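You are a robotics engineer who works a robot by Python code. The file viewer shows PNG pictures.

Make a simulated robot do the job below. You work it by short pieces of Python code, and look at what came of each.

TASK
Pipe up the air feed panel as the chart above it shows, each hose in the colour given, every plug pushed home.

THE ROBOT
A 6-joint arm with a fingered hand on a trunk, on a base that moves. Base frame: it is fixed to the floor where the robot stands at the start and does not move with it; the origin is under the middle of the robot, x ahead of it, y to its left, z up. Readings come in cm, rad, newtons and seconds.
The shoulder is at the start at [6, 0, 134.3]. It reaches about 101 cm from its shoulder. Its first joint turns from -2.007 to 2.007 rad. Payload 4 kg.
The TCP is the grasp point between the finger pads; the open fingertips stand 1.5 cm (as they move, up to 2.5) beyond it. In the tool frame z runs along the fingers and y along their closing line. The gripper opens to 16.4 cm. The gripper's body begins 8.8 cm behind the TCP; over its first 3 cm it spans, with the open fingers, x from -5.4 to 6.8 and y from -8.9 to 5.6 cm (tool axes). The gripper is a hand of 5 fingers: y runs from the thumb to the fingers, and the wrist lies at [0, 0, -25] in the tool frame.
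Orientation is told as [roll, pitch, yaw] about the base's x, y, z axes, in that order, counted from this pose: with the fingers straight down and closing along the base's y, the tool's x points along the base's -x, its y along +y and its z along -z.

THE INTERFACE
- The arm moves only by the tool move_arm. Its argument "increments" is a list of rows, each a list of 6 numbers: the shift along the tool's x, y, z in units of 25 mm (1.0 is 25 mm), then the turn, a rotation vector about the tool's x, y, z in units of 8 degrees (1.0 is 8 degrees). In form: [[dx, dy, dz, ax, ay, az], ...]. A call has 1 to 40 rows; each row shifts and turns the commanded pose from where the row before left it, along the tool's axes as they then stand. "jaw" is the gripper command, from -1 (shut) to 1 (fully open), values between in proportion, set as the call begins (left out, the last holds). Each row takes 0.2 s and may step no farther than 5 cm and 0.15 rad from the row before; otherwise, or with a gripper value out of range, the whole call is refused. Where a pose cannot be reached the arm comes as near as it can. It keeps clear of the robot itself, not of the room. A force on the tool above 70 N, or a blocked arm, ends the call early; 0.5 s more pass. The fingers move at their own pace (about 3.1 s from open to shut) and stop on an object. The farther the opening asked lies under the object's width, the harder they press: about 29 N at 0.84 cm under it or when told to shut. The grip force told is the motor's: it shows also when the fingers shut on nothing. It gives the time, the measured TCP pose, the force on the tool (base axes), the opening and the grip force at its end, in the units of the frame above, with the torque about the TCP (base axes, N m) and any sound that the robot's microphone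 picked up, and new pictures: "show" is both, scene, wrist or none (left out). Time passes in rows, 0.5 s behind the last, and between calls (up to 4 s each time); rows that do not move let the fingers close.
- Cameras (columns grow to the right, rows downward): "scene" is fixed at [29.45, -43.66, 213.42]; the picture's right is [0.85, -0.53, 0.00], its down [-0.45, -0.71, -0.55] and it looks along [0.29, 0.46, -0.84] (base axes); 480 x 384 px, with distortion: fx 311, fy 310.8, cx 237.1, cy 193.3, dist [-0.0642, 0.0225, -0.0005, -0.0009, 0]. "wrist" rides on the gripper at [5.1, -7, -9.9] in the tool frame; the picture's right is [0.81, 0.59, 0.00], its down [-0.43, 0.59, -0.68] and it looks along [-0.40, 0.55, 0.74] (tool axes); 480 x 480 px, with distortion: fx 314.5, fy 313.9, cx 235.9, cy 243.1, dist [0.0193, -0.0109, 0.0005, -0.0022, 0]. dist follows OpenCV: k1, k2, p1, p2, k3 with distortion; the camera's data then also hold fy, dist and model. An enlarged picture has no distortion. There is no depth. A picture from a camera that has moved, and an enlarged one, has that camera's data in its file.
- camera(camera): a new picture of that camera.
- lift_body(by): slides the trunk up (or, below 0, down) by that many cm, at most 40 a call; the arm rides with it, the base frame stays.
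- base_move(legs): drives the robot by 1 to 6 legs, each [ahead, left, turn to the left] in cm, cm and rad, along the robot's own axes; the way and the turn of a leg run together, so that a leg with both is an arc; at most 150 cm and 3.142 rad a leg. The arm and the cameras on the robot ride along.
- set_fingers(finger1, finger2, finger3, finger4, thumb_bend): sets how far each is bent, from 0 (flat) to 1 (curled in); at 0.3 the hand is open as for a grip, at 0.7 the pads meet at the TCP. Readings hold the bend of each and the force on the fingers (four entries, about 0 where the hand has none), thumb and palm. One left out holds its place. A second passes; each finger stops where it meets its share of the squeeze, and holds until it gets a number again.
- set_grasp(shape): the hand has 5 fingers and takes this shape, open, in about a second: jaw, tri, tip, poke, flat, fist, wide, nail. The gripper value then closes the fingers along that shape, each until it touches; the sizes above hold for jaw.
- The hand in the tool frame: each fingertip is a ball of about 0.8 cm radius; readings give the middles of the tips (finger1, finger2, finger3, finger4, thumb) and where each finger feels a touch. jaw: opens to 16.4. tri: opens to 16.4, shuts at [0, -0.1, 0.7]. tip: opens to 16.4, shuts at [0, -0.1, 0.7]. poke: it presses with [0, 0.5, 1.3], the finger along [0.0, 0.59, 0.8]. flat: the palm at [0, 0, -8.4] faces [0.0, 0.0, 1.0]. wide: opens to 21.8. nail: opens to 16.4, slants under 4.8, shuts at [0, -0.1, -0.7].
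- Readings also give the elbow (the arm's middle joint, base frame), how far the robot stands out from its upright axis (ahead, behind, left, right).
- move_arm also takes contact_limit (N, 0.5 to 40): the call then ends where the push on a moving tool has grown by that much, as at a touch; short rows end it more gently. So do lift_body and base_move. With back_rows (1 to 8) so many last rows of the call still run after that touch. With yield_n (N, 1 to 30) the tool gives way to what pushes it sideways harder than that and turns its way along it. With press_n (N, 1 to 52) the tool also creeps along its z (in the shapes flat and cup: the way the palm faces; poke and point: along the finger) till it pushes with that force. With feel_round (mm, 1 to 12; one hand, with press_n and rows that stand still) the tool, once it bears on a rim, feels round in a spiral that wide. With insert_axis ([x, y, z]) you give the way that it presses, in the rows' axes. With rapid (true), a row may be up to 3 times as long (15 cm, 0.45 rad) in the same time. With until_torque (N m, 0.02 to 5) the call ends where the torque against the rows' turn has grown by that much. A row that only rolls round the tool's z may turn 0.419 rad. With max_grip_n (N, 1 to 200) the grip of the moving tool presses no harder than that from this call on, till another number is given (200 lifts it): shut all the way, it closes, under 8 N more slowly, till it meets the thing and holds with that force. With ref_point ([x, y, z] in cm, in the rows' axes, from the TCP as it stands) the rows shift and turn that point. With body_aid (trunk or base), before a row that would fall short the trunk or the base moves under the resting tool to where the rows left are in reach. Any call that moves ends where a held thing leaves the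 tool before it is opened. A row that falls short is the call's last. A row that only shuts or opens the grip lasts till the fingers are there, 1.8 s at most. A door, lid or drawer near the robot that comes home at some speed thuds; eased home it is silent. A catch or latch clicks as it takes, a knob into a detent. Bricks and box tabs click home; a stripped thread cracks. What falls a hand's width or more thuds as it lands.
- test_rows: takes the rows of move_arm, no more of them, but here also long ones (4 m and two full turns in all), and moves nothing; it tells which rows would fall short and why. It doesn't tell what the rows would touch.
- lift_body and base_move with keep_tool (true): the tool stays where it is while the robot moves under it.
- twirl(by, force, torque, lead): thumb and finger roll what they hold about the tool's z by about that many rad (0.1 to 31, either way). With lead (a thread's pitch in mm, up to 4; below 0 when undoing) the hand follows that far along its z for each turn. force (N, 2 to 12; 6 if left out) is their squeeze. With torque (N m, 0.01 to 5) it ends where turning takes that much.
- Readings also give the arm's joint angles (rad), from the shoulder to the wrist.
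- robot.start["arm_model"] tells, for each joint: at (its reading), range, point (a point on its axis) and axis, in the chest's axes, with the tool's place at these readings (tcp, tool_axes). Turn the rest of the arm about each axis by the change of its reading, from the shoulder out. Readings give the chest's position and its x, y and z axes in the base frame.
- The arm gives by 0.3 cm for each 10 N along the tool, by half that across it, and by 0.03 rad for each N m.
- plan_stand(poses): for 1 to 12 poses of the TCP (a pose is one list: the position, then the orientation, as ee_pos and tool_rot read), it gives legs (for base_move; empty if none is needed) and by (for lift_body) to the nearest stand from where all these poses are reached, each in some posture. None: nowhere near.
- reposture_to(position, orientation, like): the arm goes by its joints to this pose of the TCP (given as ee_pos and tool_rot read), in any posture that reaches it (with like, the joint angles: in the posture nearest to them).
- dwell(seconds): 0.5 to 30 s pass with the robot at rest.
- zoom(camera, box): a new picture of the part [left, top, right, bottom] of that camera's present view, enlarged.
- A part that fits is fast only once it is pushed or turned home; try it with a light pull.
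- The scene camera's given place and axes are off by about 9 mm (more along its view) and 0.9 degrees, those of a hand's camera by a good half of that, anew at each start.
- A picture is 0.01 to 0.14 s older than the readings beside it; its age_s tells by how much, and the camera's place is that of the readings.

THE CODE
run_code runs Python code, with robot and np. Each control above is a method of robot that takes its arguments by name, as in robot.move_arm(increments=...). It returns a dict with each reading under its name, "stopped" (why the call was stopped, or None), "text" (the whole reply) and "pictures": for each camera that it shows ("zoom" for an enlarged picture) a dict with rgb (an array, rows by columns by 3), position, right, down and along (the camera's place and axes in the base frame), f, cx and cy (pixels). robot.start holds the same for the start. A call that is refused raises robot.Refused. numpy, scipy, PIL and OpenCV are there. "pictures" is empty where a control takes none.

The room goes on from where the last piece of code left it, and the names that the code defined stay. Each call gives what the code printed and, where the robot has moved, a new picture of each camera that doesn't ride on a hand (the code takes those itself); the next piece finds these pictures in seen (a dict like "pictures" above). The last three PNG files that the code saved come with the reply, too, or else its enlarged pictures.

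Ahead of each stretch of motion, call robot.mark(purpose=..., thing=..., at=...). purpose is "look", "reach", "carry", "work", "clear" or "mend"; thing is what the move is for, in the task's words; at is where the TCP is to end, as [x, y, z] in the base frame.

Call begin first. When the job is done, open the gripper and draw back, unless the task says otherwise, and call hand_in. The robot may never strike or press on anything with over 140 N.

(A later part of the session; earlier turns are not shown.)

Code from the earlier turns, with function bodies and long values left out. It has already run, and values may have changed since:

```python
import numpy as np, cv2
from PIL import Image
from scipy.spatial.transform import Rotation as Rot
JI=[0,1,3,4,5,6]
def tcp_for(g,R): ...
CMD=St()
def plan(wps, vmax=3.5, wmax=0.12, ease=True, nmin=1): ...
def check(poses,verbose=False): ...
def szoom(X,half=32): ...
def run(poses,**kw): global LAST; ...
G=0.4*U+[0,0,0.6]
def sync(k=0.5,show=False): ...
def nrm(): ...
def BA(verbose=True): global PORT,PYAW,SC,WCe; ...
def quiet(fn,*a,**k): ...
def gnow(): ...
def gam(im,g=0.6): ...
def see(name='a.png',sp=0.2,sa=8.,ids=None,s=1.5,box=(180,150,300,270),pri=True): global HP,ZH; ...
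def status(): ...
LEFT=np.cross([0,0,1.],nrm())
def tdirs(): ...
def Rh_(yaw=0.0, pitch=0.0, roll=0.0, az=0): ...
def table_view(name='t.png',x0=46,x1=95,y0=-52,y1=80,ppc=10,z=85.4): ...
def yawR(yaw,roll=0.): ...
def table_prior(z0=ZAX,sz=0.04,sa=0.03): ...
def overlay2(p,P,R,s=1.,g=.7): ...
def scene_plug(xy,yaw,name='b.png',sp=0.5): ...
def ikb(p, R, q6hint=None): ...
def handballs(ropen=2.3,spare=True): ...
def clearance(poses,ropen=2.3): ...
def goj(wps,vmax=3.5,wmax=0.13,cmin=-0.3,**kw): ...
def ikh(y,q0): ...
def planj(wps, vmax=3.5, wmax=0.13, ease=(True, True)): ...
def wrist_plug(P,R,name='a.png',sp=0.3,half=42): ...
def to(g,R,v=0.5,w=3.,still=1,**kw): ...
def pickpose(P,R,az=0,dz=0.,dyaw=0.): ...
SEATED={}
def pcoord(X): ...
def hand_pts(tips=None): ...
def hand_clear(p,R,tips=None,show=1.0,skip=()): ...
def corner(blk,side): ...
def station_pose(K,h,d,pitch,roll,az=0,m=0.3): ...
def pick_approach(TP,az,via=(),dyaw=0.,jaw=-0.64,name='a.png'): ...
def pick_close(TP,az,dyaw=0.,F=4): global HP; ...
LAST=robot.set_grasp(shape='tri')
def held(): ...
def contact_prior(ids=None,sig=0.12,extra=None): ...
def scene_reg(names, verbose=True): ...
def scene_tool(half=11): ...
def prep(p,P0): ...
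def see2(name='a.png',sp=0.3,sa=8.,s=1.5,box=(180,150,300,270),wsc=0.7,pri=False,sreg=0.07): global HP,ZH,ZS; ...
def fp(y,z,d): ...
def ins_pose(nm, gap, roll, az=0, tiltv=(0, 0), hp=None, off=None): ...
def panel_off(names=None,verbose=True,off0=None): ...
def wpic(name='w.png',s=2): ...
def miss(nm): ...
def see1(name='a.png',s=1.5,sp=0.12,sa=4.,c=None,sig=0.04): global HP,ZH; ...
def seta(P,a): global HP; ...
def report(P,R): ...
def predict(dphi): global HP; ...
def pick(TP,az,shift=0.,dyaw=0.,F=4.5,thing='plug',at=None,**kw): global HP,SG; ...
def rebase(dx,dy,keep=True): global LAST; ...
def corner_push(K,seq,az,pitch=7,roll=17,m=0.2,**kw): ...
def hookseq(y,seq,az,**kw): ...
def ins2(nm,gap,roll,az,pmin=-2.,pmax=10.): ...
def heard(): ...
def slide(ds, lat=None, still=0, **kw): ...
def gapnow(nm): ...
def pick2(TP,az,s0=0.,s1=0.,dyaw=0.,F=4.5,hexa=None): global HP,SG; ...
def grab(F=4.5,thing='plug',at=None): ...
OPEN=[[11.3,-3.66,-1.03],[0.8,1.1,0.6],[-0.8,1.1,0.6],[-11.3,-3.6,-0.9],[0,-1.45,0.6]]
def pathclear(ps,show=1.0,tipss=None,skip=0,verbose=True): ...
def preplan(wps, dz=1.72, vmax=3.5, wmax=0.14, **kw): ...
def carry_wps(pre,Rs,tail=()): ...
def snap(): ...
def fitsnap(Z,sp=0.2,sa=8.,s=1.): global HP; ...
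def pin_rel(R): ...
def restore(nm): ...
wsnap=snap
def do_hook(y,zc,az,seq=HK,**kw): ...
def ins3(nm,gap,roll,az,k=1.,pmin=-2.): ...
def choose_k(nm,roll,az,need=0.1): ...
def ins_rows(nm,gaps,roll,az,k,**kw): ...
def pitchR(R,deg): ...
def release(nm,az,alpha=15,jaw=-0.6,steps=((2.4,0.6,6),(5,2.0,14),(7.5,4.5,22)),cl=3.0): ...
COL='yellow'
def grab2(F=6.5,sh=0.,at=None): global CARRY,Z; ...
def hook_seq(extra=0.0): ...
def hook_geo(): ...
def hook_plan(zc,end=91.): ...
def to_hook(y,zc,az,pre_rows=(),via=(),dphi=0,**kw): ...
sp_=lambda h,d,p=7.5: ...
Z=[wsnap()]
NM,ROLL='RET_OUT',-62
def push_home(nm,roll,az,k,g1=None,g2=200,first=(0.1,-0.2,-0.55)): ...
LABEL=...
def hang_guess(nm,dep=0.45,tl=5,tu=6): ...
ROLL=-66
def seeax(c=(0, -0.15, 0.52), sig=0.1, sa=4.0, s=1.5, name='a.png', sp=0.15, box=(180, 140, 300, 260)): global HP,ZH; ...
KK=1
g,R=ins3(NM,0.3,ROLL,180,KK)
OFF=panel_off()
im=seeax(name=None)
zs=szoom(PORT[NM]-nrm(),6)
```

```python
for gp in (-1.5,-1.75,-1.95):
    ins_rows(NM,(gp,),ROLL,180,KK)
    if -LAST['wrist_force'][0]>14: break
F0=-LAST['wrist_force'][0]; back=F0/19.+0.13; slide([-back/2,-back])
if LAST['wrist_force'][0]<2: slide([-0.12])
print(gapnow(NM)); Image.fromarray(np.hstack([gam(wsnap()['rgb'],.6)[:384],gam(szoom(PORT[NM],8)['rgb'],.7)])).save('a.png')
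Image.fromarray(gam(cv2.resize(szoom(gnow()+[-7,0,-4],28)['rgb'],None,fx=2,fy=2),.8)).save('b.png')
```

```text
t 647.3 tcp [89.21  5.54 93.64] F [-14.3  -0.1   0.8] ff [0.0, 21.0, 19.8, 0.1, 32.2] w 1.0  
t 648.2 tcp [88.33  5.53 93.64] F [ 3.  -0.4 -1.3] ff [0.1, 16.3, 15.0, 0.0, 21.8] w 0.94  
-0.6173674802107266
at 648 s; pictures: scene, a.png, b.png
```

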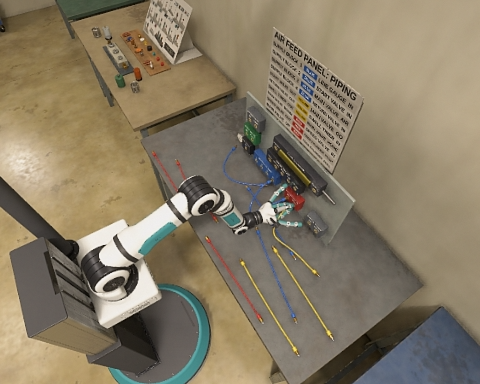

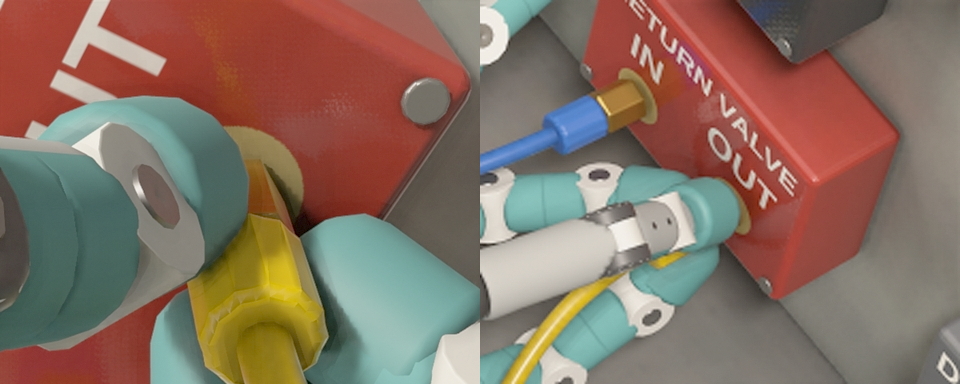

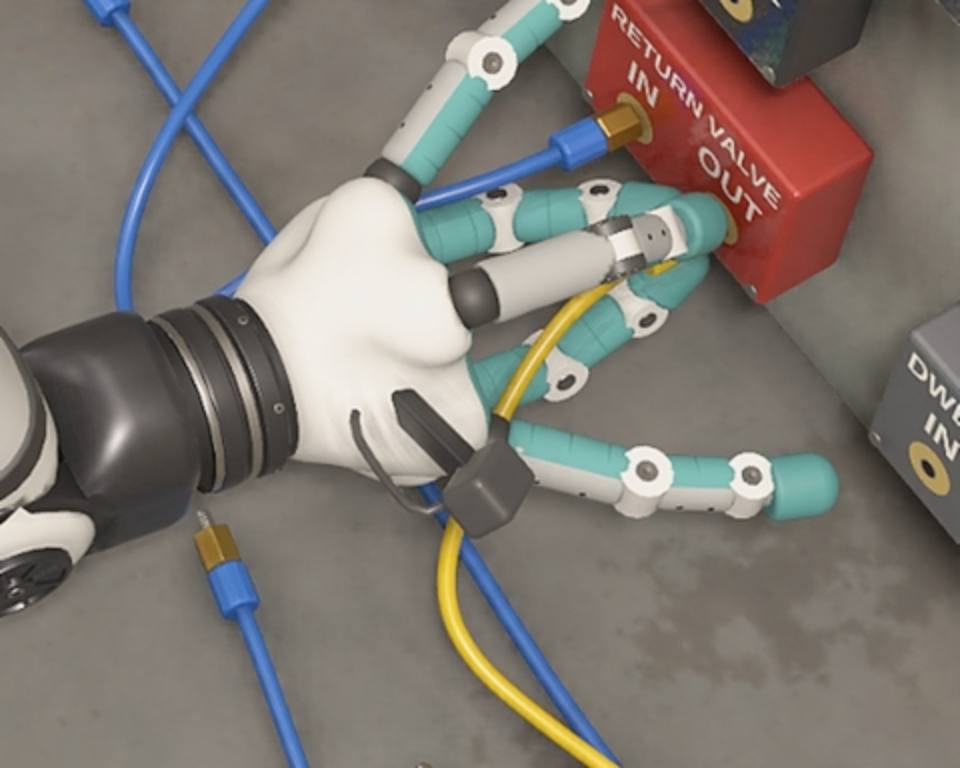

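```python
def release2(nm,steps,jaw=-0.66,cl=3.0,v=1.3):
    # steps: (back, left, up, pitch, yaw, roll) from the seated pose
    SEATED[nm]=COL; W=lambda s,g0:g0-s[0]*nrm()+s[1]*LEFT+[0,0,s[2]]
    robot.mark(purpose='clear',thing=COL+' hose plug',at=list(map(float,W(steps[-1],CMD.p))))
    slide([0.15],still=2,jaw=jaw)
    while LAST['grip_width']<16.4*(1+jaw)/2-0.7: slide([0.],still=0)
    g0=gnow(); R0=CMD.R.copy(); wps=[(W(s,g0),Rot.from_euler('xyz',[s[5],s[3],s[4]],degrees=True).as_matrix()@R0) for s in steps]
    ps=plan(wps,v,0.09,True); c=pathclear(ps,0.6,(None,))
    if quiet(check,ps)<0.02 or c<-0.05: raise RuntimeError('retreat not clear')
    quiet(run,ps,**({'contact_limit':cl} if cl else {})); status()
def portview(nm,name='a.png',half=7): Image.fromarray(gam(cv2.resize(szoom(PORT[nm]-1.5*nrm(),half)['rgb'],None,fx=1.5,fy=1.5,interpolation=cv2.INTER_CUBIC),.7)).save(name)
release2(NM,[(3.2,-0.4,0,3,5,0),(6.5,-1.0,0.8,12,8,0),(8.5,-1.0,5,22,8,8)])
portview(NM); im=table_view('t.png'); wpic()
```

```text
t 649.3 tcp [88.48  5.54 93.64] F [ 0.9 -0.4 -0.2] ff [0.1, 0.0, 0.1, 0.1, 0.1] w 2.85  
clear {'th-plug RET_OUT': (0.51, 0)}
t 654.4 tcp [79.96  4.37 98.9 ] F [-0.3 -0.9 -0.6] ff [0.1, 0.1, 0.1, 0.0, 0.1] w 2.82
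at 654 s; pictures: scene, a.png, t.png, w.png
```

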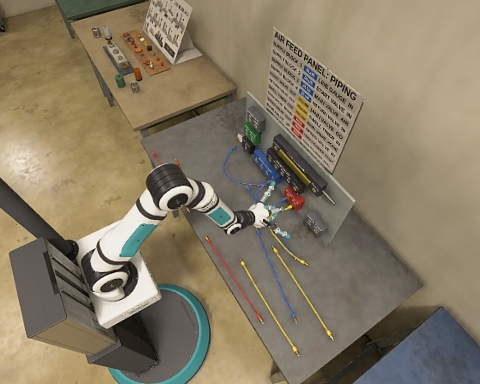

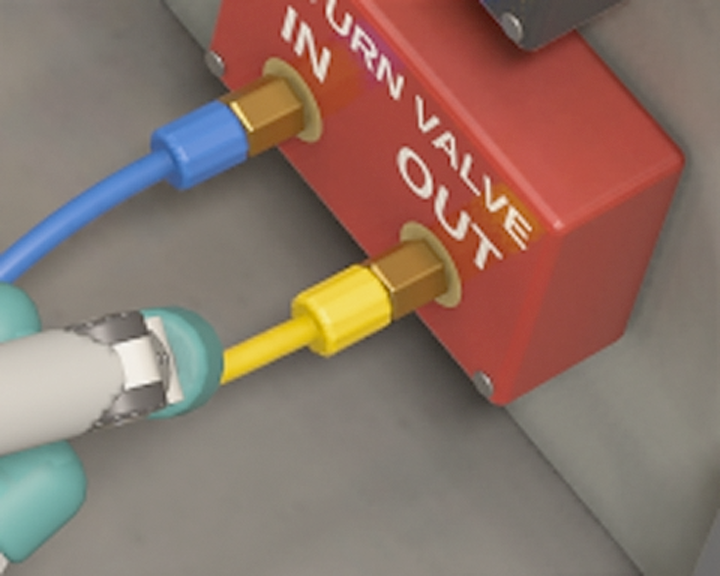

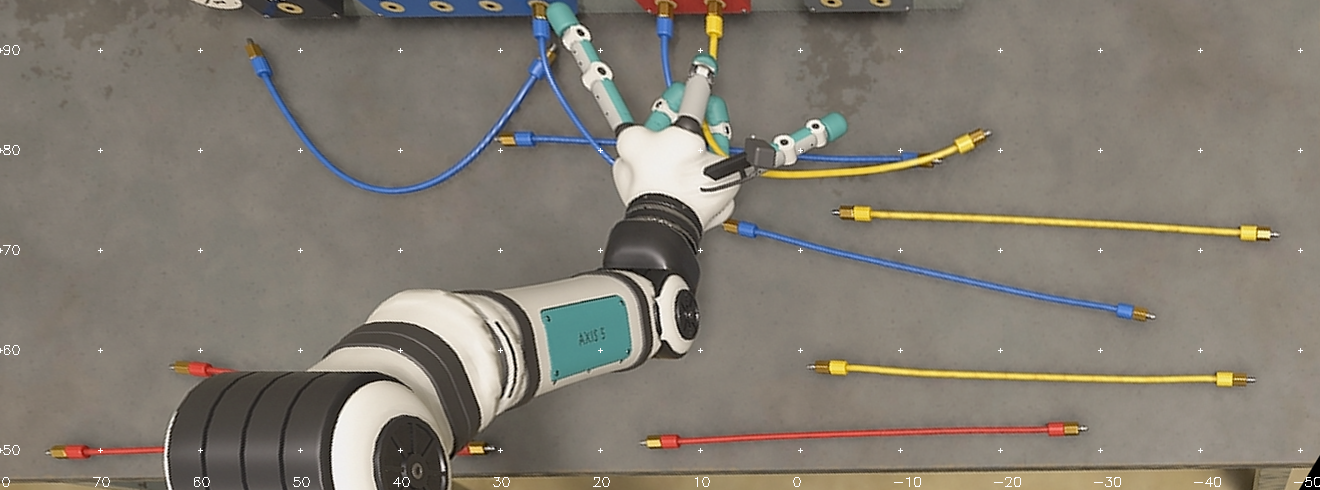

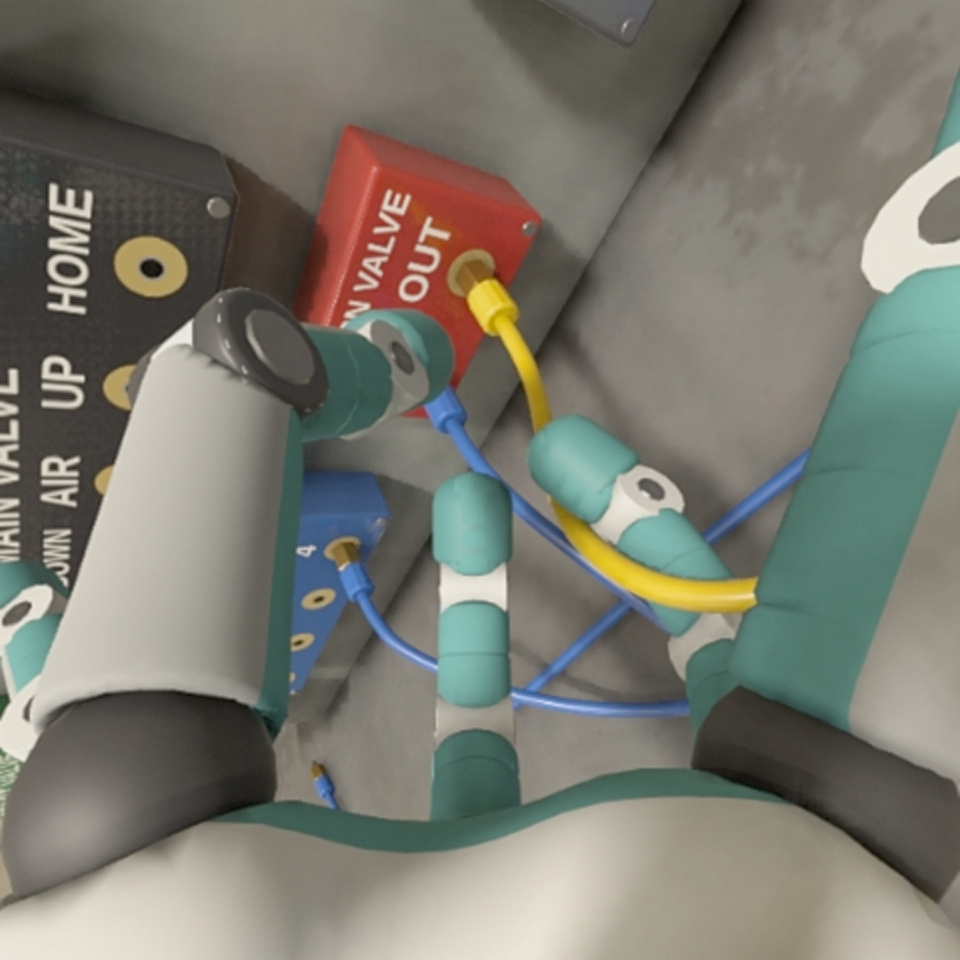

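```python
g0=gnow(); R0=CMD.R.copy()
robot.mark(purpose='clear',thing='yellow hose',at=[75.5,2.5,97.])
ps=plan([(g0+[-2.0,-0.5,-1.8],pitchR(R0,12)),(g0+[-5,-2,-2.2],pitchR(R0,30))],1.5,0.1,True); check(ps); pathclear(ps,1,(None,))
quiet(run,ps,jaw=-0.35); status(); im=table_view('t.png'); wpic()
```

```text
rows 8 margin 14 deg, max dq 0.12, min|q5| 2, end q [   2.   33.  114.    5.   -2. -158.]
clear {}
t 656.3 tcp [75.1   2.37 97.01] F [-0.7  0.5 -0.8] ff [0.0, 0.0, 0.0, 0.0, 0.0] w 5.29
at 657 s; pictures: scene, t.png, w.png
```

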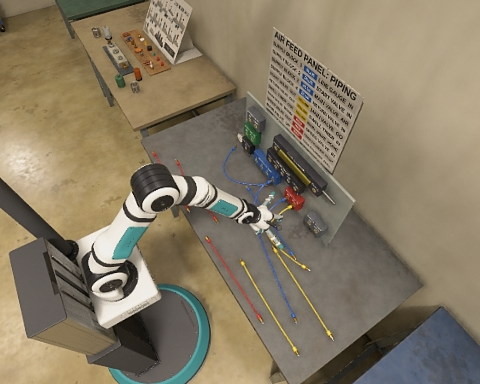

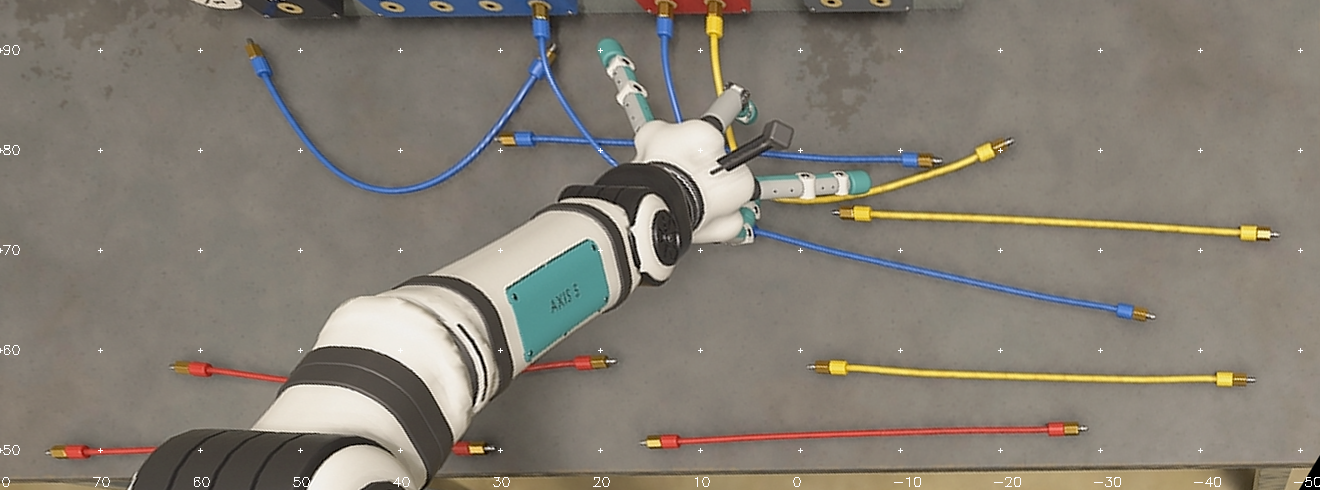

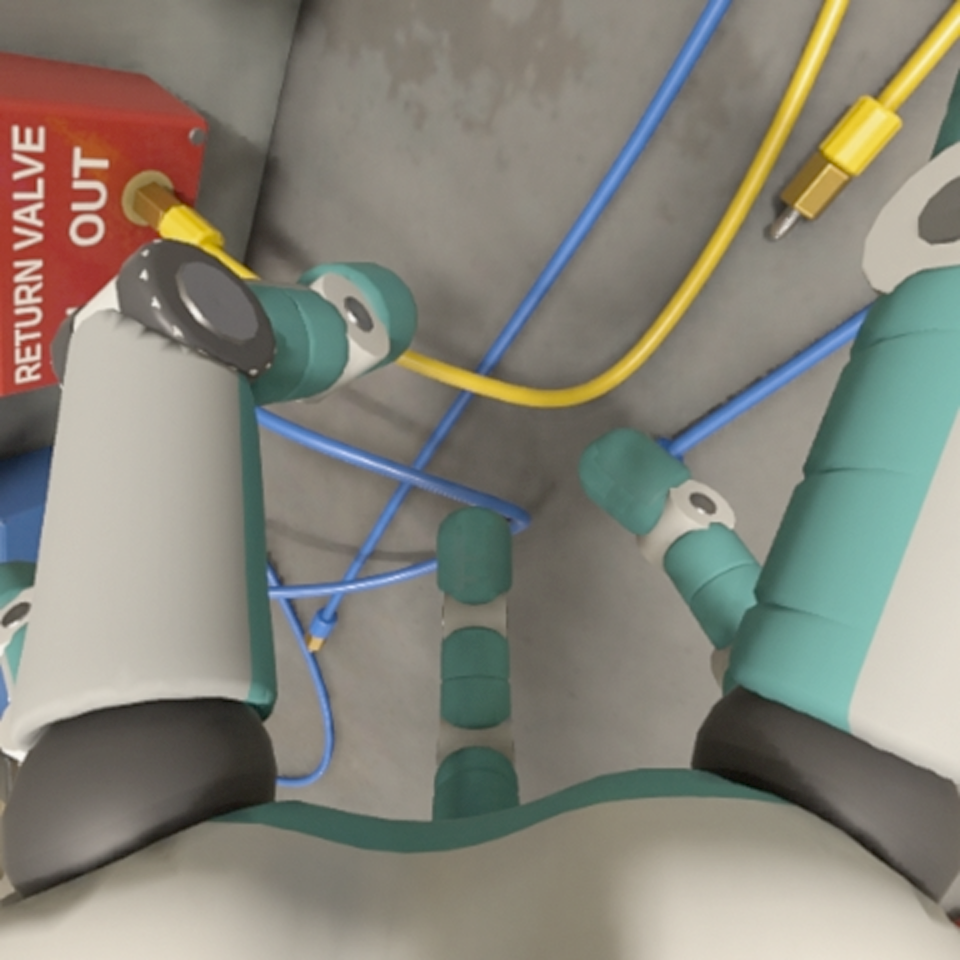

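```python
TP=scene_plug((80.6,-20.5),-68,name=None)
g,R=pickpose(*TP,180,2.6)
wps=[(np.array([76.5,-8,97.]),0.5),(g+[-0.5,1.5,3.2],0.97),(g,R)]
ps,m,c1,c2=planj(wps,4.0,0.14); c=pathclear(ps,2,(OPEN,))
if c>0.5 and m>0.04:
    robot.mark(purpose='reach',thing='yellow hose, second plug',at=list(map(float,tcp_for(g-[0,0,2.6],R))))
    quiet(run,ps,jaw=-0.66); status(); sync(0.6)
    TP=wrist_plug(*TP); pick2(TP,180)
    K=corner('DWELL','L')+OFF; pre,Rs=station_pose(K,0.8,-2.6,7,17,180,m=0.2); g=gnow()
    wps=carry_wps(pre,Rs,[(np.array([79.5,-13.5,97.]),0.69),(np.array([82,-7.5,99.2]),0.92)])
    CARRY,m,_,_=planj(wps,2.8,0.13); c=pathclear(CARRY,1.5,skip=3)
    for p,R_ in CARRY[::2]: print((p+R_@G).round(1),'pin dir',(-R_[:,0]).round(2),'f1',(p+R_@np.array(OPEN[0])).round(1))
    wpic()
```

```text
scene plug [ 80.6  -20.61  85.8 ] yaw -65.8 score 50.5
rows 20 margin 18 end q [ 20.  68.  52.  -0.  59. -44.] table 5.8 2.5 face 3.3 6.9
clear {}
t 661.6 tcp [ 80.15 -19.12  89.1 ] F [ 0.6 -0.3 -0.4] ff [0.1, 0.1, 0.1, 0.0, 0.1] w 2.7  
wrist plug [ 80.3  -20.69  85.75] d [-0.3  -0.08 -0.05] yaw -65.5 score 31.3 meas-cmd [0.07 0.05 0.03]
touch at 85.88 [0.1, 1.3, 0.1, 0.1, 0.5, 0.0] [-0.7, 0.4, 2.5]     f2 [1.31 1.79 0.69]>[-0.1  -0.19  0.89] | f3 [-1.2   1.67  0.77]>None | th [ 0.01 -2.16  0.72]>[-0.02 -0.23  0.93]
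rows 20 margin 19 end q [   9.   55.  103.  -11.  -61. -103.] table 0.9 4.4 face 3.6 1.0
clear {}
[ 79.7 -19.3  86.9] pin dir [ 0.42 -0.91  0.01] f1 [ 71.8 -10.5  88.5]
[ 79.5 -19.   89.4] pin dir [ 0.5  -0.86  0.1 ] f1 [ 70.7 -11.   89.6]
[ 79.2 -18.2  91.3] pin dir [ 0.61 -0.74  0.29] f1 [ 69.2 -12.   89.1]
[ 78.9 -17.6  93. ] pin dir [ 0.65 -0.6   0.46] f1 [ 68.7 -13.3  88.7]
[ 78.7 -17.2  94.6] pin dir [ 0.64 -0.44  0.63] f1 [ 68.8 -14.9  88.3]
[ 79.  -15.5  96.1] pin dir [ 0.59 -0.27  0.76] f1 [ 70.  -15.5  88.2]
[ 79.7 -12.7  97.4] pin dir [ 0.49 -0.08  0.87] f1 [ 72.2 -14.9  88.4]
[80.9 -9.4 98.7] pin dir [0.33 0.1  0.94] f1 [ 75.5 -13.8  89. ]
[83.2 -6.2 99.5] pin dir [0.2  0.22 0.96] f1 [ 79.3 -12.   89.7]
[87.3 -3.7 99.8] pin dir [0.12 0.28 0.95] f1 [ 84.4 -10.2  90.3]
at 663 s; pictures: scene, a.png, w.png
```

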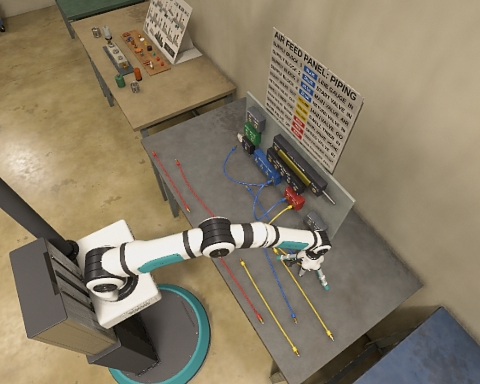

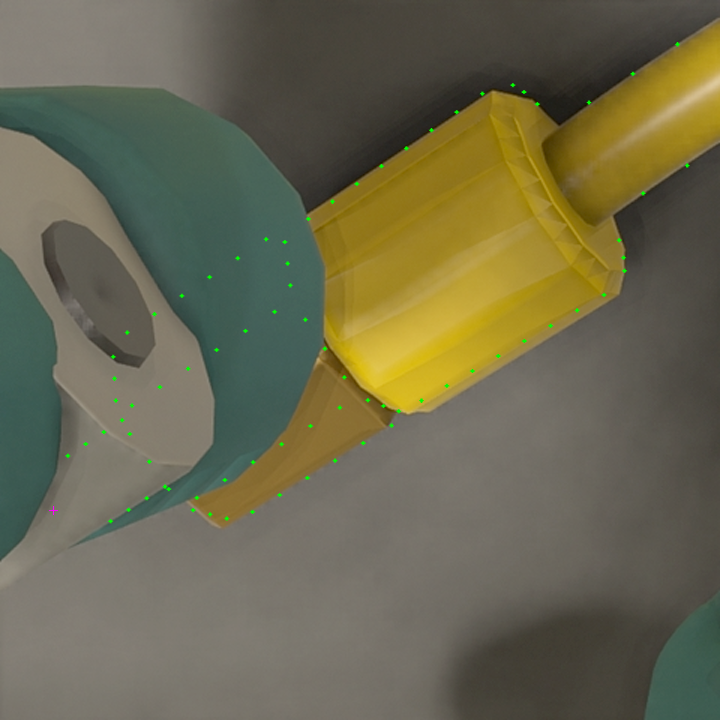

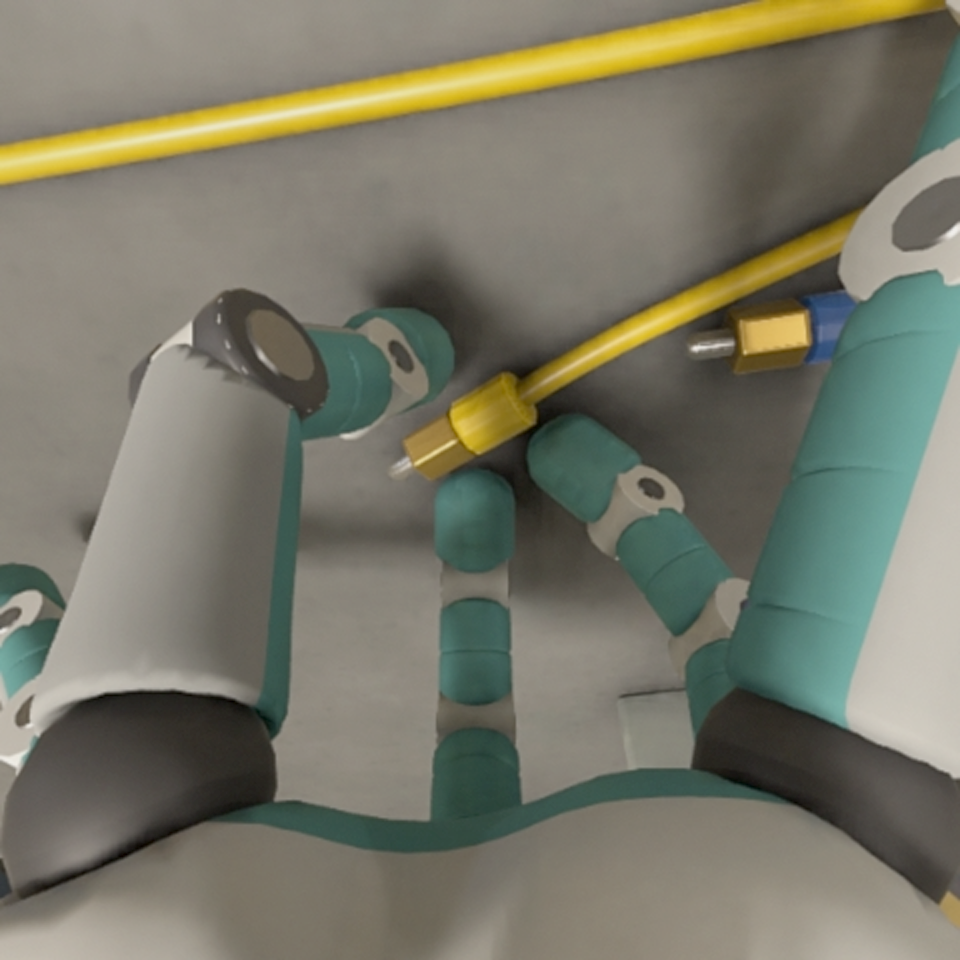

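```python
PUSH1=[(0.5,-1.6),(0.42,-1.0),(0.42,-0.68),(0.56,-0.62),(0.72,-0.52),(0.82,-0.3),(0.9,-0.1)]
if grab2():
    sync(0.5); OFF=panel_off(); K=corner('DWELL','L')+OFF+[0,-0.03,-0.03]
    robot.mark(purpose='work',thing='yellow hose plug',at=[90.6,-3,99.4])
    corner_push(K,PUSH1,180,pitch=7.7)
    predict(26); im=see2(None,s=1); Image.fromarray(np.hstack([gam(Z[-1]['rgb'],.6),im])).save('a.png')
```

```text
t 663.8 tcp [ 79.84 -19.2   86.5 ] F [0.  0.1 1.7] ff [0.0, 2.4, 2.7, 0.1, 5.2] w 1.66  
    f2 [0.76 1.18 0.47]>[ 0.02 -0.67 -0.03] | f3 [-0.8   1.1   0.52]>[ 0.09 -0.54  0.04] | th [-0.09 -1.37  0.62]>[0.06 0.44 0.03]
t 668.9 tcp [87.58 -2.97 99.88] F [-0.3  0.3 -0.4] ff [0.1, 2.7, 2.9, 0.1, 5.4] w 1.43  
    f2 [0.83 1.06 0.59]>[ 0.01 -0.55  0.03] | f3 [-0.82  0.97  0.51]>[ 0.17 -0.4   0.07] | th [-0.09 -1.37  0.62]>[ 0.05  0.47 -0.02]
DW_IN [ 0.02 -0.08  0.19] 100% => off [ 0.02 -0.08  0.19] sd [0.13 0.07 0.06]
t 670.8 tcp [90.09 -2.95 99.65] F [-0.3 -0.3  0. ] ff [0.1, 1.8, 2.1, 0.0, 3.4] w 1.44  
    f2 [0.79 0.99 0.53]>[-0.24 -0.46 -0.13] | f3 [-0.68  0.87  0.48]>[ 0.14 -0.39  0.09] | th [-0.01 -1.31  0.49]>[ 0.01  0.47 -0.03]
scores [57.6, 57.6] sreg [ 0.05 -0.04] P [-1.44 -0.26  1.31] a [-0.897  0.01   0.442] phi 26.2 e 0.09 hexahead 1.67 | f2(n0.28 d1.30 F1.8) f3(n-0.41 d1.21 F2.1) th(n-0.11 d1.04 F3.4)
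at 671 s; pictures: scene, a.png
```

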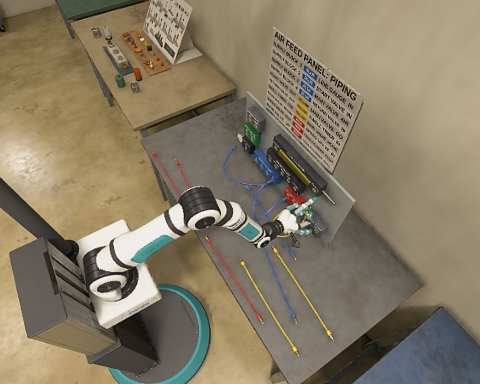

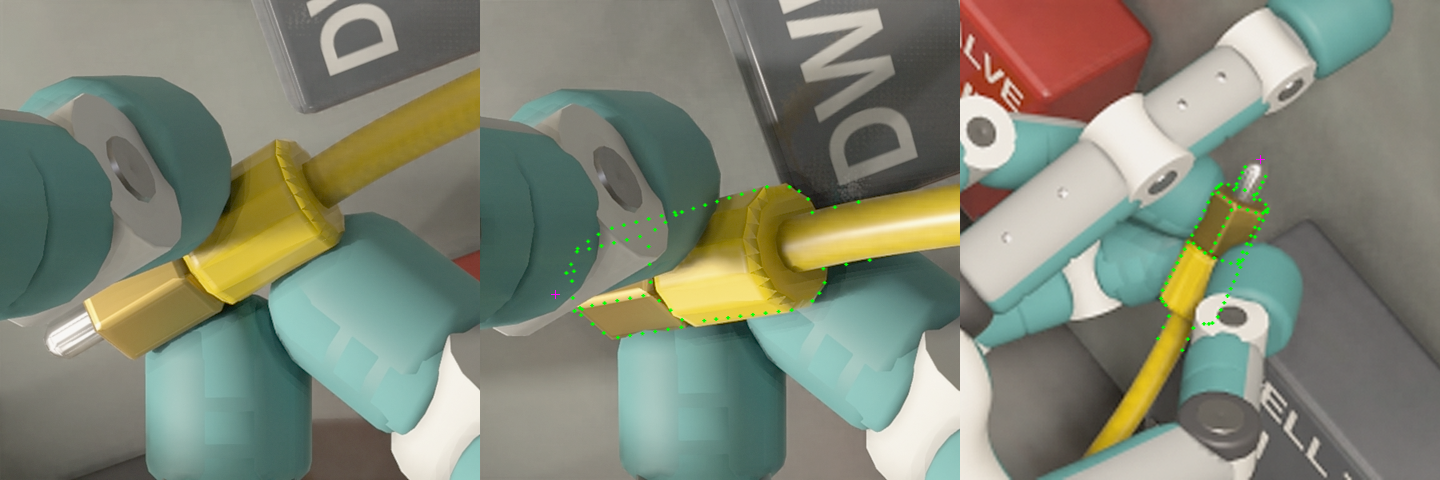

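```python
corner_push(K,[(.92,.08),(.92,.25),(.9,.4)],180,pitch=8.7,jaw=-0.93,max_grip_n=7); predict(16); im=see2('a.png',s=1.2)
```

```text
t 671.9 tcp [90.6  -2.95 99.58] F [-0.5 -0.3  1.3] ff [0.2, 1.7, 3.0, 0.1, 3.3] w 1.18  
    f2 [0.65 0.92 0.45]>[-0.22 -0.44 -0.1 ] | f3 [-0.68  0.87  0.48]>[ 0.04 -0.4   0.21] | th [ 0.06 -1.18  0.63]>[-0.05  0.3  -0.09]
scores [55.9, 55.9] sreg [-0.   -0.06] P [-1.31 -0.33  1.33] a [-0.79   0.037  0.612] phi 37.8 e -0.20 hexahead 1.53 | f2(n0.51 d1.42 F1.7) f3(n-0.29 d1.27 F3.0) th(n0.29 d0.85 F3.3)
at 672 s; pictures: scene, a.png
```

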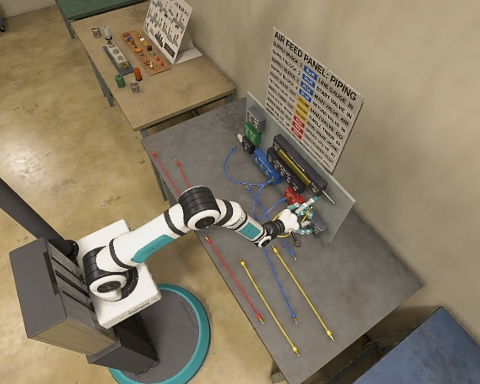

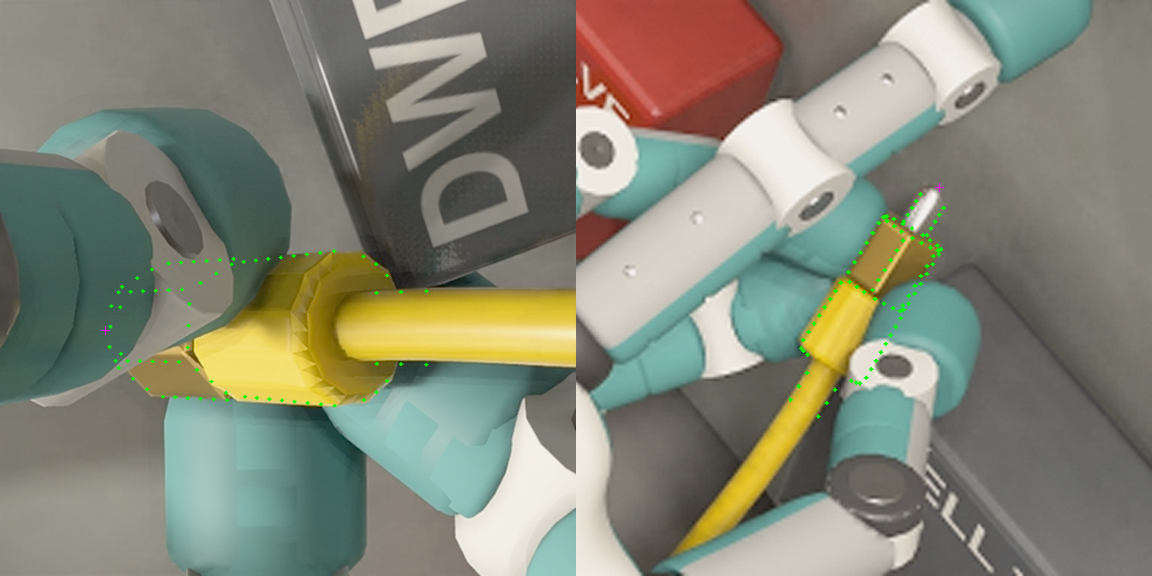

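```python
g_,R_=station_pose(K,0.9,0.53,9.5,17,180,0.2)
to_hook(-2.3,112.6,180,pre_rows=[(tcp_for(g_,R_),R_)],via=[(-2.6,104,-2.4)],dphi=4)
OFF=panel_off(); im=see('a.png',sp=0.12,sa=5); seq=hook_plan(112.6); print(pcoord(gnow()-OFF),hand_clear(CMD.p-OFF,CMD.R))
```

```text
clear {'f3-BARREL': (0.31, 9), 'f4-CYL': (0.33, 9)}
t 674.3 tcp [ 88.98  -2.2  110.34] F [-0.6 -0.4 -0.5] ff [0.0, 2.1, 2.3, 0.0, 2.8] w 1.23  
    f2 [0.65 0.92 0.45]>[-0.33 -0.31 -0.01] | f3 [-0.66  0.88  0.58]>[ 0.18 -0.25 -0.05] | th [ 0.08 -1.18  0.48]>[-0.06  0.41  0.03]
PULL [-0.01 -0.13  0.14] 46% => off [ 0.02 -0.1   0.17] sd [0.16 0.12 0.13]
scores [20.3, 20.3, 20.3] P [-1.3   0.01  1.45] a [-0.775  0.111  0.622] phi 38.8 e -0.09 hexahead 1.65 | f2(n0.44 d1.23 F2.1) f3(n-0.28 d1.02 F2.3) th(n0.11 d1.00 F2.8)
hexahead 1.61 phi 39 pin centre in by 0.31 [[110.15, -1.0], [110.45, -1.0], [110.68, -1.26], [110.95, -1.48], [111.25, -1.66], [111.56, -1.79], [111.9, -1.81], [112.24, -1.81]]
[[ -1.085  -2.291 110.152]] {'f3-BARREL': 0.25, 'f4-CYL': 0.5}
at 674 s; pictures: scene, a.png
```

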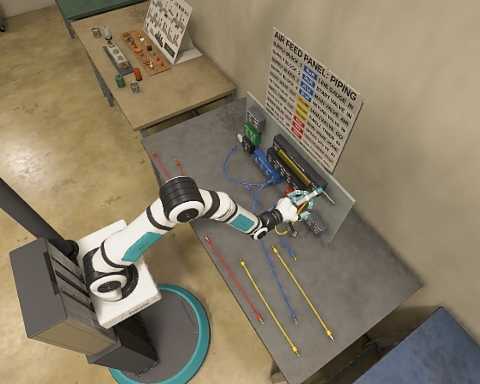

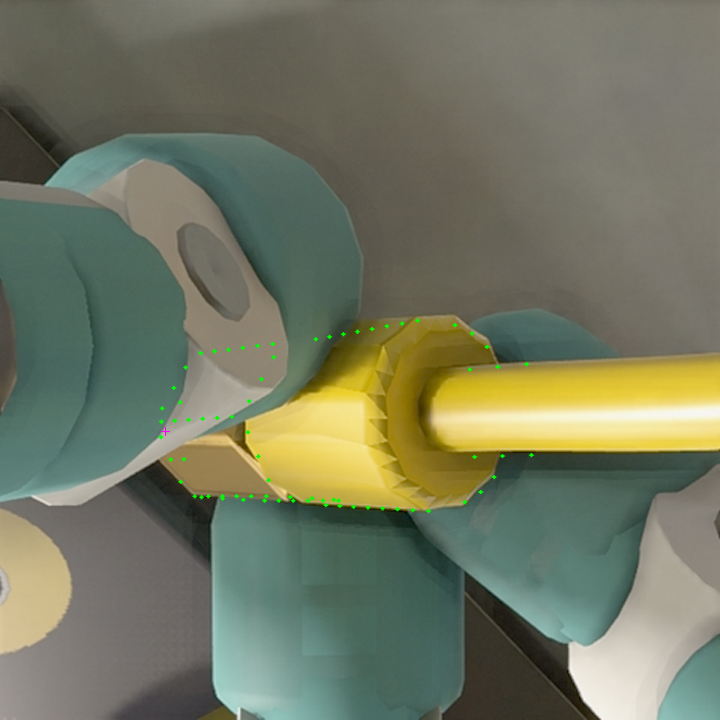

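```python
hookseq(-2.6,[(110.15,-0.82,1.5),(110.45,-0.82,1.5),(110.68,-1.05,1.3),(110.95,-1.3,1.2),(111.25,-1.52,1.0)],180,jaw=-1,max_grip_n=7.5); Z=[wsnap()]
if held():
    hookseq(-2.6,[(111.56,-1.7,.8),(111.9,-1.78,.6),(112.2,-1.8,.5)],180)
    seta((0,-0.15,1.95),(-0.03,0,1)); im=seeax(name=None,s=1,sa=6); Image.fromarray(np.hstack([gam(Z[0]['rgb'],.6),im])).save('a.png')
```

```text
t 675.6 tcp [ 88.55  -2.53 111.43] F [-0.2  0.  -1.4] ff [0.1, 2.3, 0.0, 0.0, 2.5] w 1.12  
    f2 [0.64 0.71 0.45]>[-0.46 -0.21 -0.02] | f3 [-0.67  0.8   0.46]>None | th [ 0.08 -1.18  0.48]>[-0.08  0.43  0.01]
t 676.6 tcp [ 88.27  -2.53 112.37] F [-0.2  0.7 -1.8] ff [0.0, 2.3, 1.1, 0.0, 2.2] w 1.07  
    f2 [0.64 0.71 0.45]>[-0.3  -0.38  0.04] | f3 [-0.59  0.74  0.48]>[ 0.22 -0.3   0.05] | th [-0.05 -1.22  0.59]>[ 0.07  0.38 -0.11]
scores [21.6, 21.6, 21.6] P [ 0.02 -0.22  1.82] a [0.036 0.101 0.994] phi 92.1 e -0.02 hexahead 1.29 | f2(n0.67 d1.25 F2.3) f3(n-0.56 d1.22 F1.1) th(n-0.02 d0.87 F2.2)
at 677 s; pictures: scene, a.png
```

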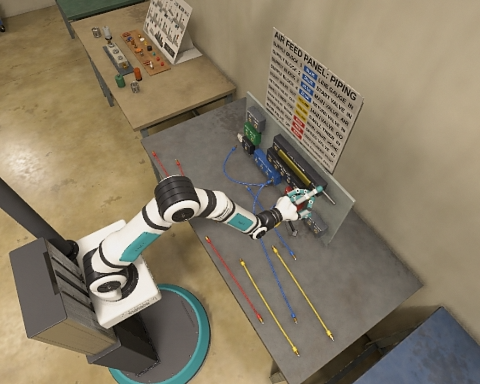

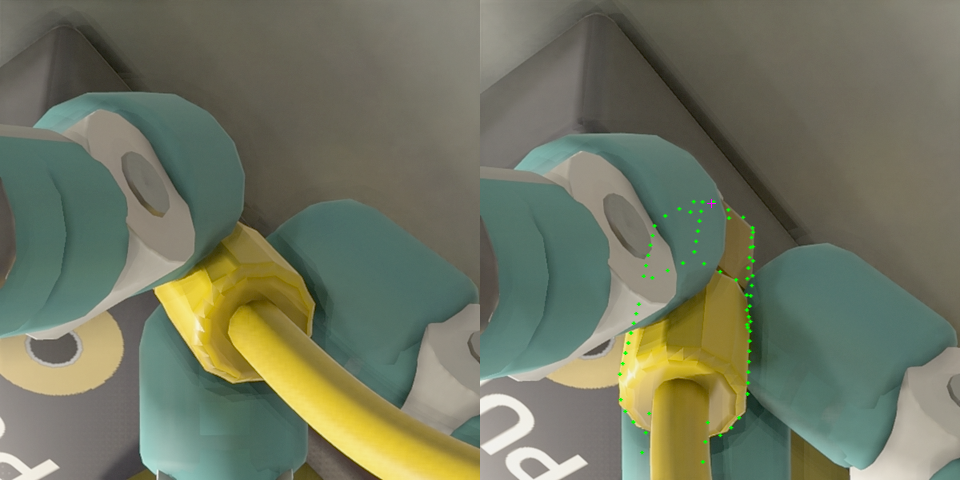

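```python
hookseq(-2.45,[(112.2,-1.8,.5),(112.2,-1.8,.5)],180,max_grip_n=16)
seta((0,-0.2,1.85),(-0.02,0.06,1))
NM,ROLL='DW_IN',-38
robot.mark(purpose='carry',thing='yellow hose plug to '+LABEL[NM],at=list(map(float,PORT[NM]-3.5*nrm())))
g,R=ins3(NM,1.0,ROLL,180,1)
ps=plan([(fp(-2.5,111.6,-3.3),CMD.R.copy()),(g-0.8*nrm()+[0,0.3,2.5],R),(g,R)],3.0,0.11,True)
if quiet(check,ps)>0.02 and pathclear(ps,1.,(None,),skip=2)>0.5:
    quiet(run,ps); status(); tdirs(); sync(0.5)
    OFF=panel_off(); im=see2('a.png',sp=0.1,sa=3); miss(NM)
```

```text
t 681.5 tcp [ 88.27  -2.38 112.37] F [ 0.5  0.  -0.8] ff [0.0, 6.2, 5.3, 0.0, 8.8] w 1.04  
    f2 [0.71 0.81 0.53]>[-0.4  -0.38 -0.08] | f3 [-0.73  0.78  0.5 ]>[ 0.38 -0.35 -0.02] | th [-0.05 -1.22  0.59]>[0.12 0.39 0.05]
clear {}
t 684.1 tcp [86.9  -5.56 93.55] F [-0.1  0.7 -0.2] ff [0.1, 8.9, 8.4, 0.0, 12.5] w 1.05  
    f2 [0.71 0.81 0.53]>[-0.3  -0.38 -0.04] | f3 [-0.73  0.78  0.5 ]>[ 0.31 -0.48 -0.04] | th [ 0.08 -1.12  0.52]>[-0.08  0.31  0.03]
DW_IN [-0.06 -0.11  0.09] 62% | DW_OUT [-0.   -0.08  0.1 ] 100% => off [-0.   -0.08  0.1 ] sd [0.12 0.05 0.03]
scores [54.6, 54.6] sreg [-0.02 -0.07] P [-0.03 -0.1   1.95] a [-0.001  0.088  0.996] phi 89.9 e -0.06 hexahead 1.44 | f2(n0.74 d1.26 F8.9) f3(n-0.70 d1.22 F8.4) th(n0.11 d0.90 F12.5)
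pin end: gap 0.85 left 0.07 up -0.01 | tilt left 0.6 up -1.8
at 685 s; pictures: scene, a.png
```

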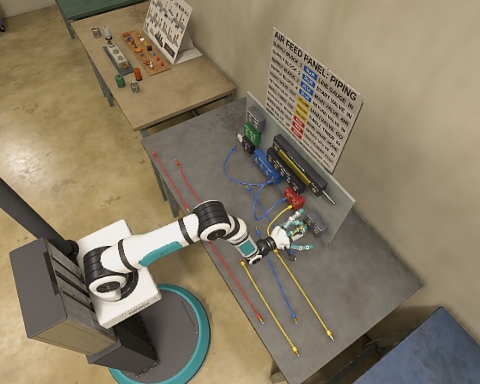

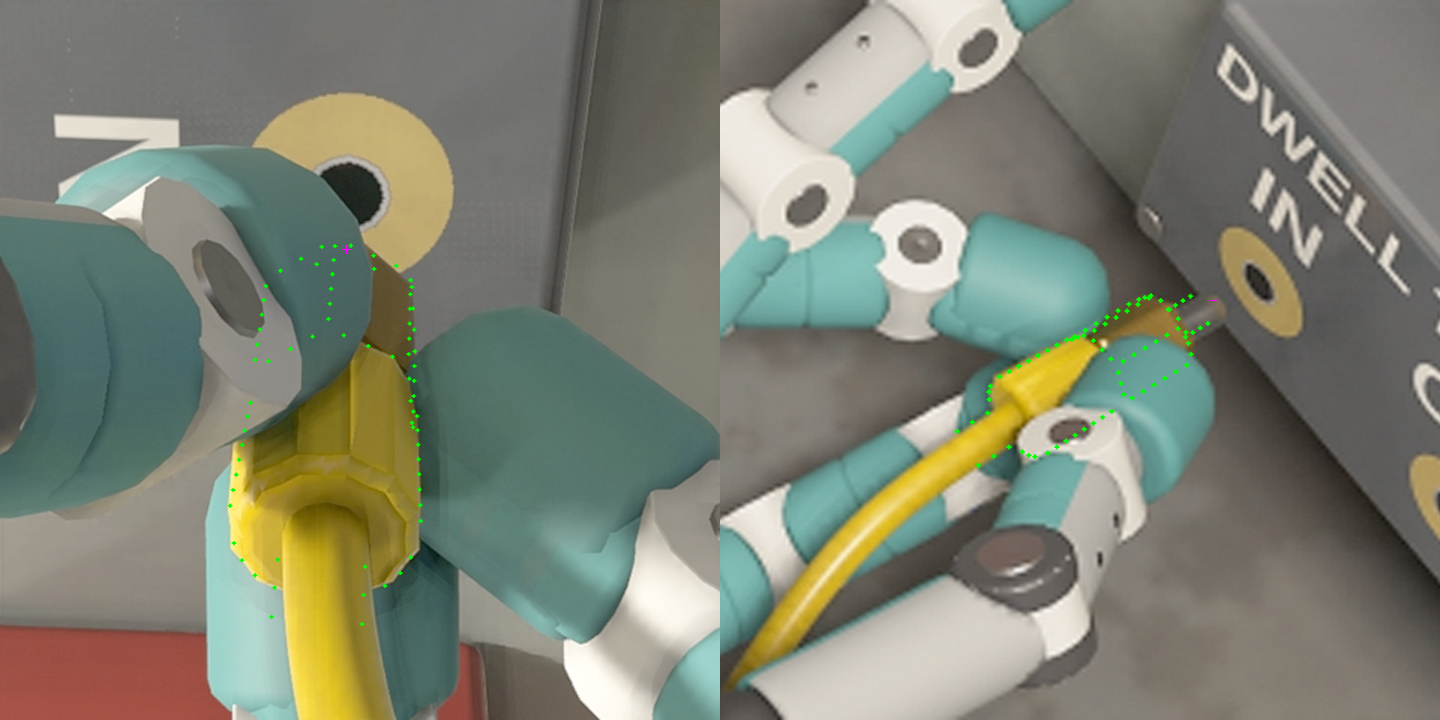

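```python
def push_home(nm,roll,az,k,g1=200,first=(0.45,0.1,-0.2,-0.55)):
    robot.mark(purpose='work',thing='%s hose plug into %s'%(COL,LABEL.get(nm,nm)),at=list(map(float,PORT[nm]-1.8*nrm())))
    ins_rows(nm,first,roll,az,k,max_grip_n=g1)
    if -LAST['wrist_force'][0]>10.5: print('blocked at the mouth'); return False
    ins_rows(nm,(-0.85,-1.15,-1.4,-1.6),roll,az,k,max_grip_n=200); ok=bool(heard()); d=-1.6
    while -LAST['wrist_force'][0]<(12.5 if ok else 17.5) and d>-2.2:
        d-=0.2; ins_rows(nm,(d,),roll,az,k); ok=ok or bool(heard())
    if not ok: print('no snap'); slide([-0.4,-0.8]); return False
    F0=-LAST['wrist_force'][0]; back=F0/19.+0.13
    slide([-back/2,-back])
    for i in range(2):
        if LAST['wrist_force'][0]<2: slide([-0.12])
    print('gap at the pull %.2f'%gapnow(nm)); return LAST['wrist_force'][0]>1.5 and not heard()
OFF=OFF+[0,0.04,0]
ok=push_home(NM,ROLL,180,1); print(ok)
Image.fromarray(gam(cv2.resize(szoom(gnow()+[-7,2,-4],28)['rgb'],None,fx=2,fy=2),.8)).save('b.png')
```

```text
t 685.7 tcp [88.32 -5.55 93.49] F [-5.7 -0.6 -1.3] ff [0.0, 18.8, 16.4, 0.0, 25.8] w 1.09  
t 686.7 tcp [89.37 -5.54 93.47] F [-15.4  -1.8   0.3] ff [0.1, 19.6, 18.5, 0.0, 30.0] w 1.15  ['heard: snap']
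t 687.5 tcp [88.43 -5.55 93.47] F [ 4.5 -2.  -1.1] ff [0.0, 17.4, 16.5, 0.0, 23.9] w 1.12  
gap at the pull -0.66
True
at 688 s; pictures: scene, b.png
```

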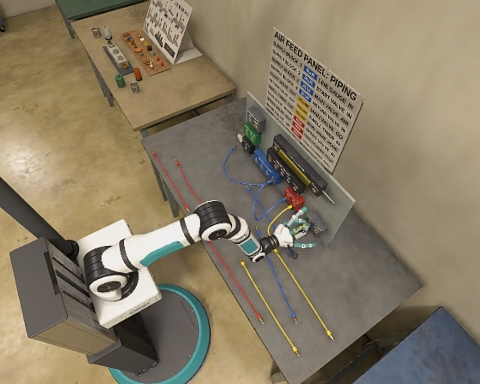

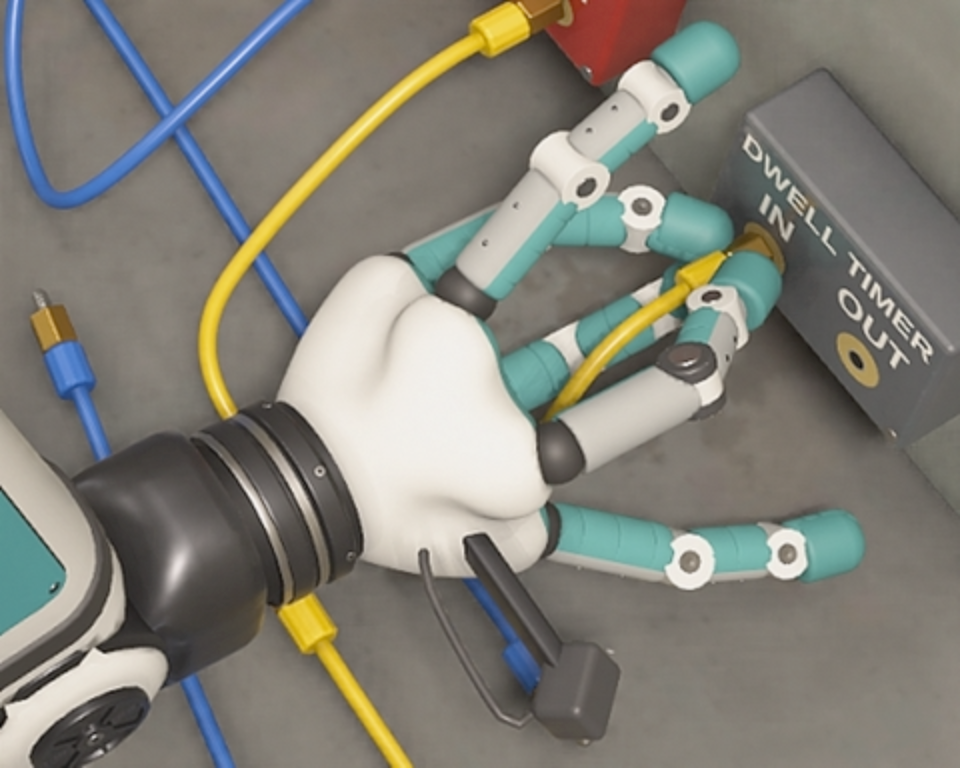

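```python
release(NM,180)
portview(NM,half=9); im=table_view('t.png')
```

```text
t 688.6 tcp [88.63 -5.55 93.47] F [ 0.1 -0.3 -0.5] ff [0.1, 0.1, 0.0, 0.0, 0.0] w 2.76  
u [-0.    0.39  0.92]
clear {'f2-plug DW_IN': (-0.17, 1), 'th-plug DW_IN': (0.4, 0), 'f3-plug DW_IN': (0.53, 0)}
Traceback (most recent call last):
  File "code307", line 1, in <module>
    release(NM,180)
    ~~~~~~~^^^^^^^^
  File "code267", line 10, in release
    if quiet(check,ps)<0.02 or c<-0.05: raise RuntimeError('retreat not clear')
                                        ^^^^^^^^^^^^^^^^^^^^^^^^^^^^^^^^^^^^^^^
RuntimeError: retreat not clear
at 689 s; pictures: scene
```

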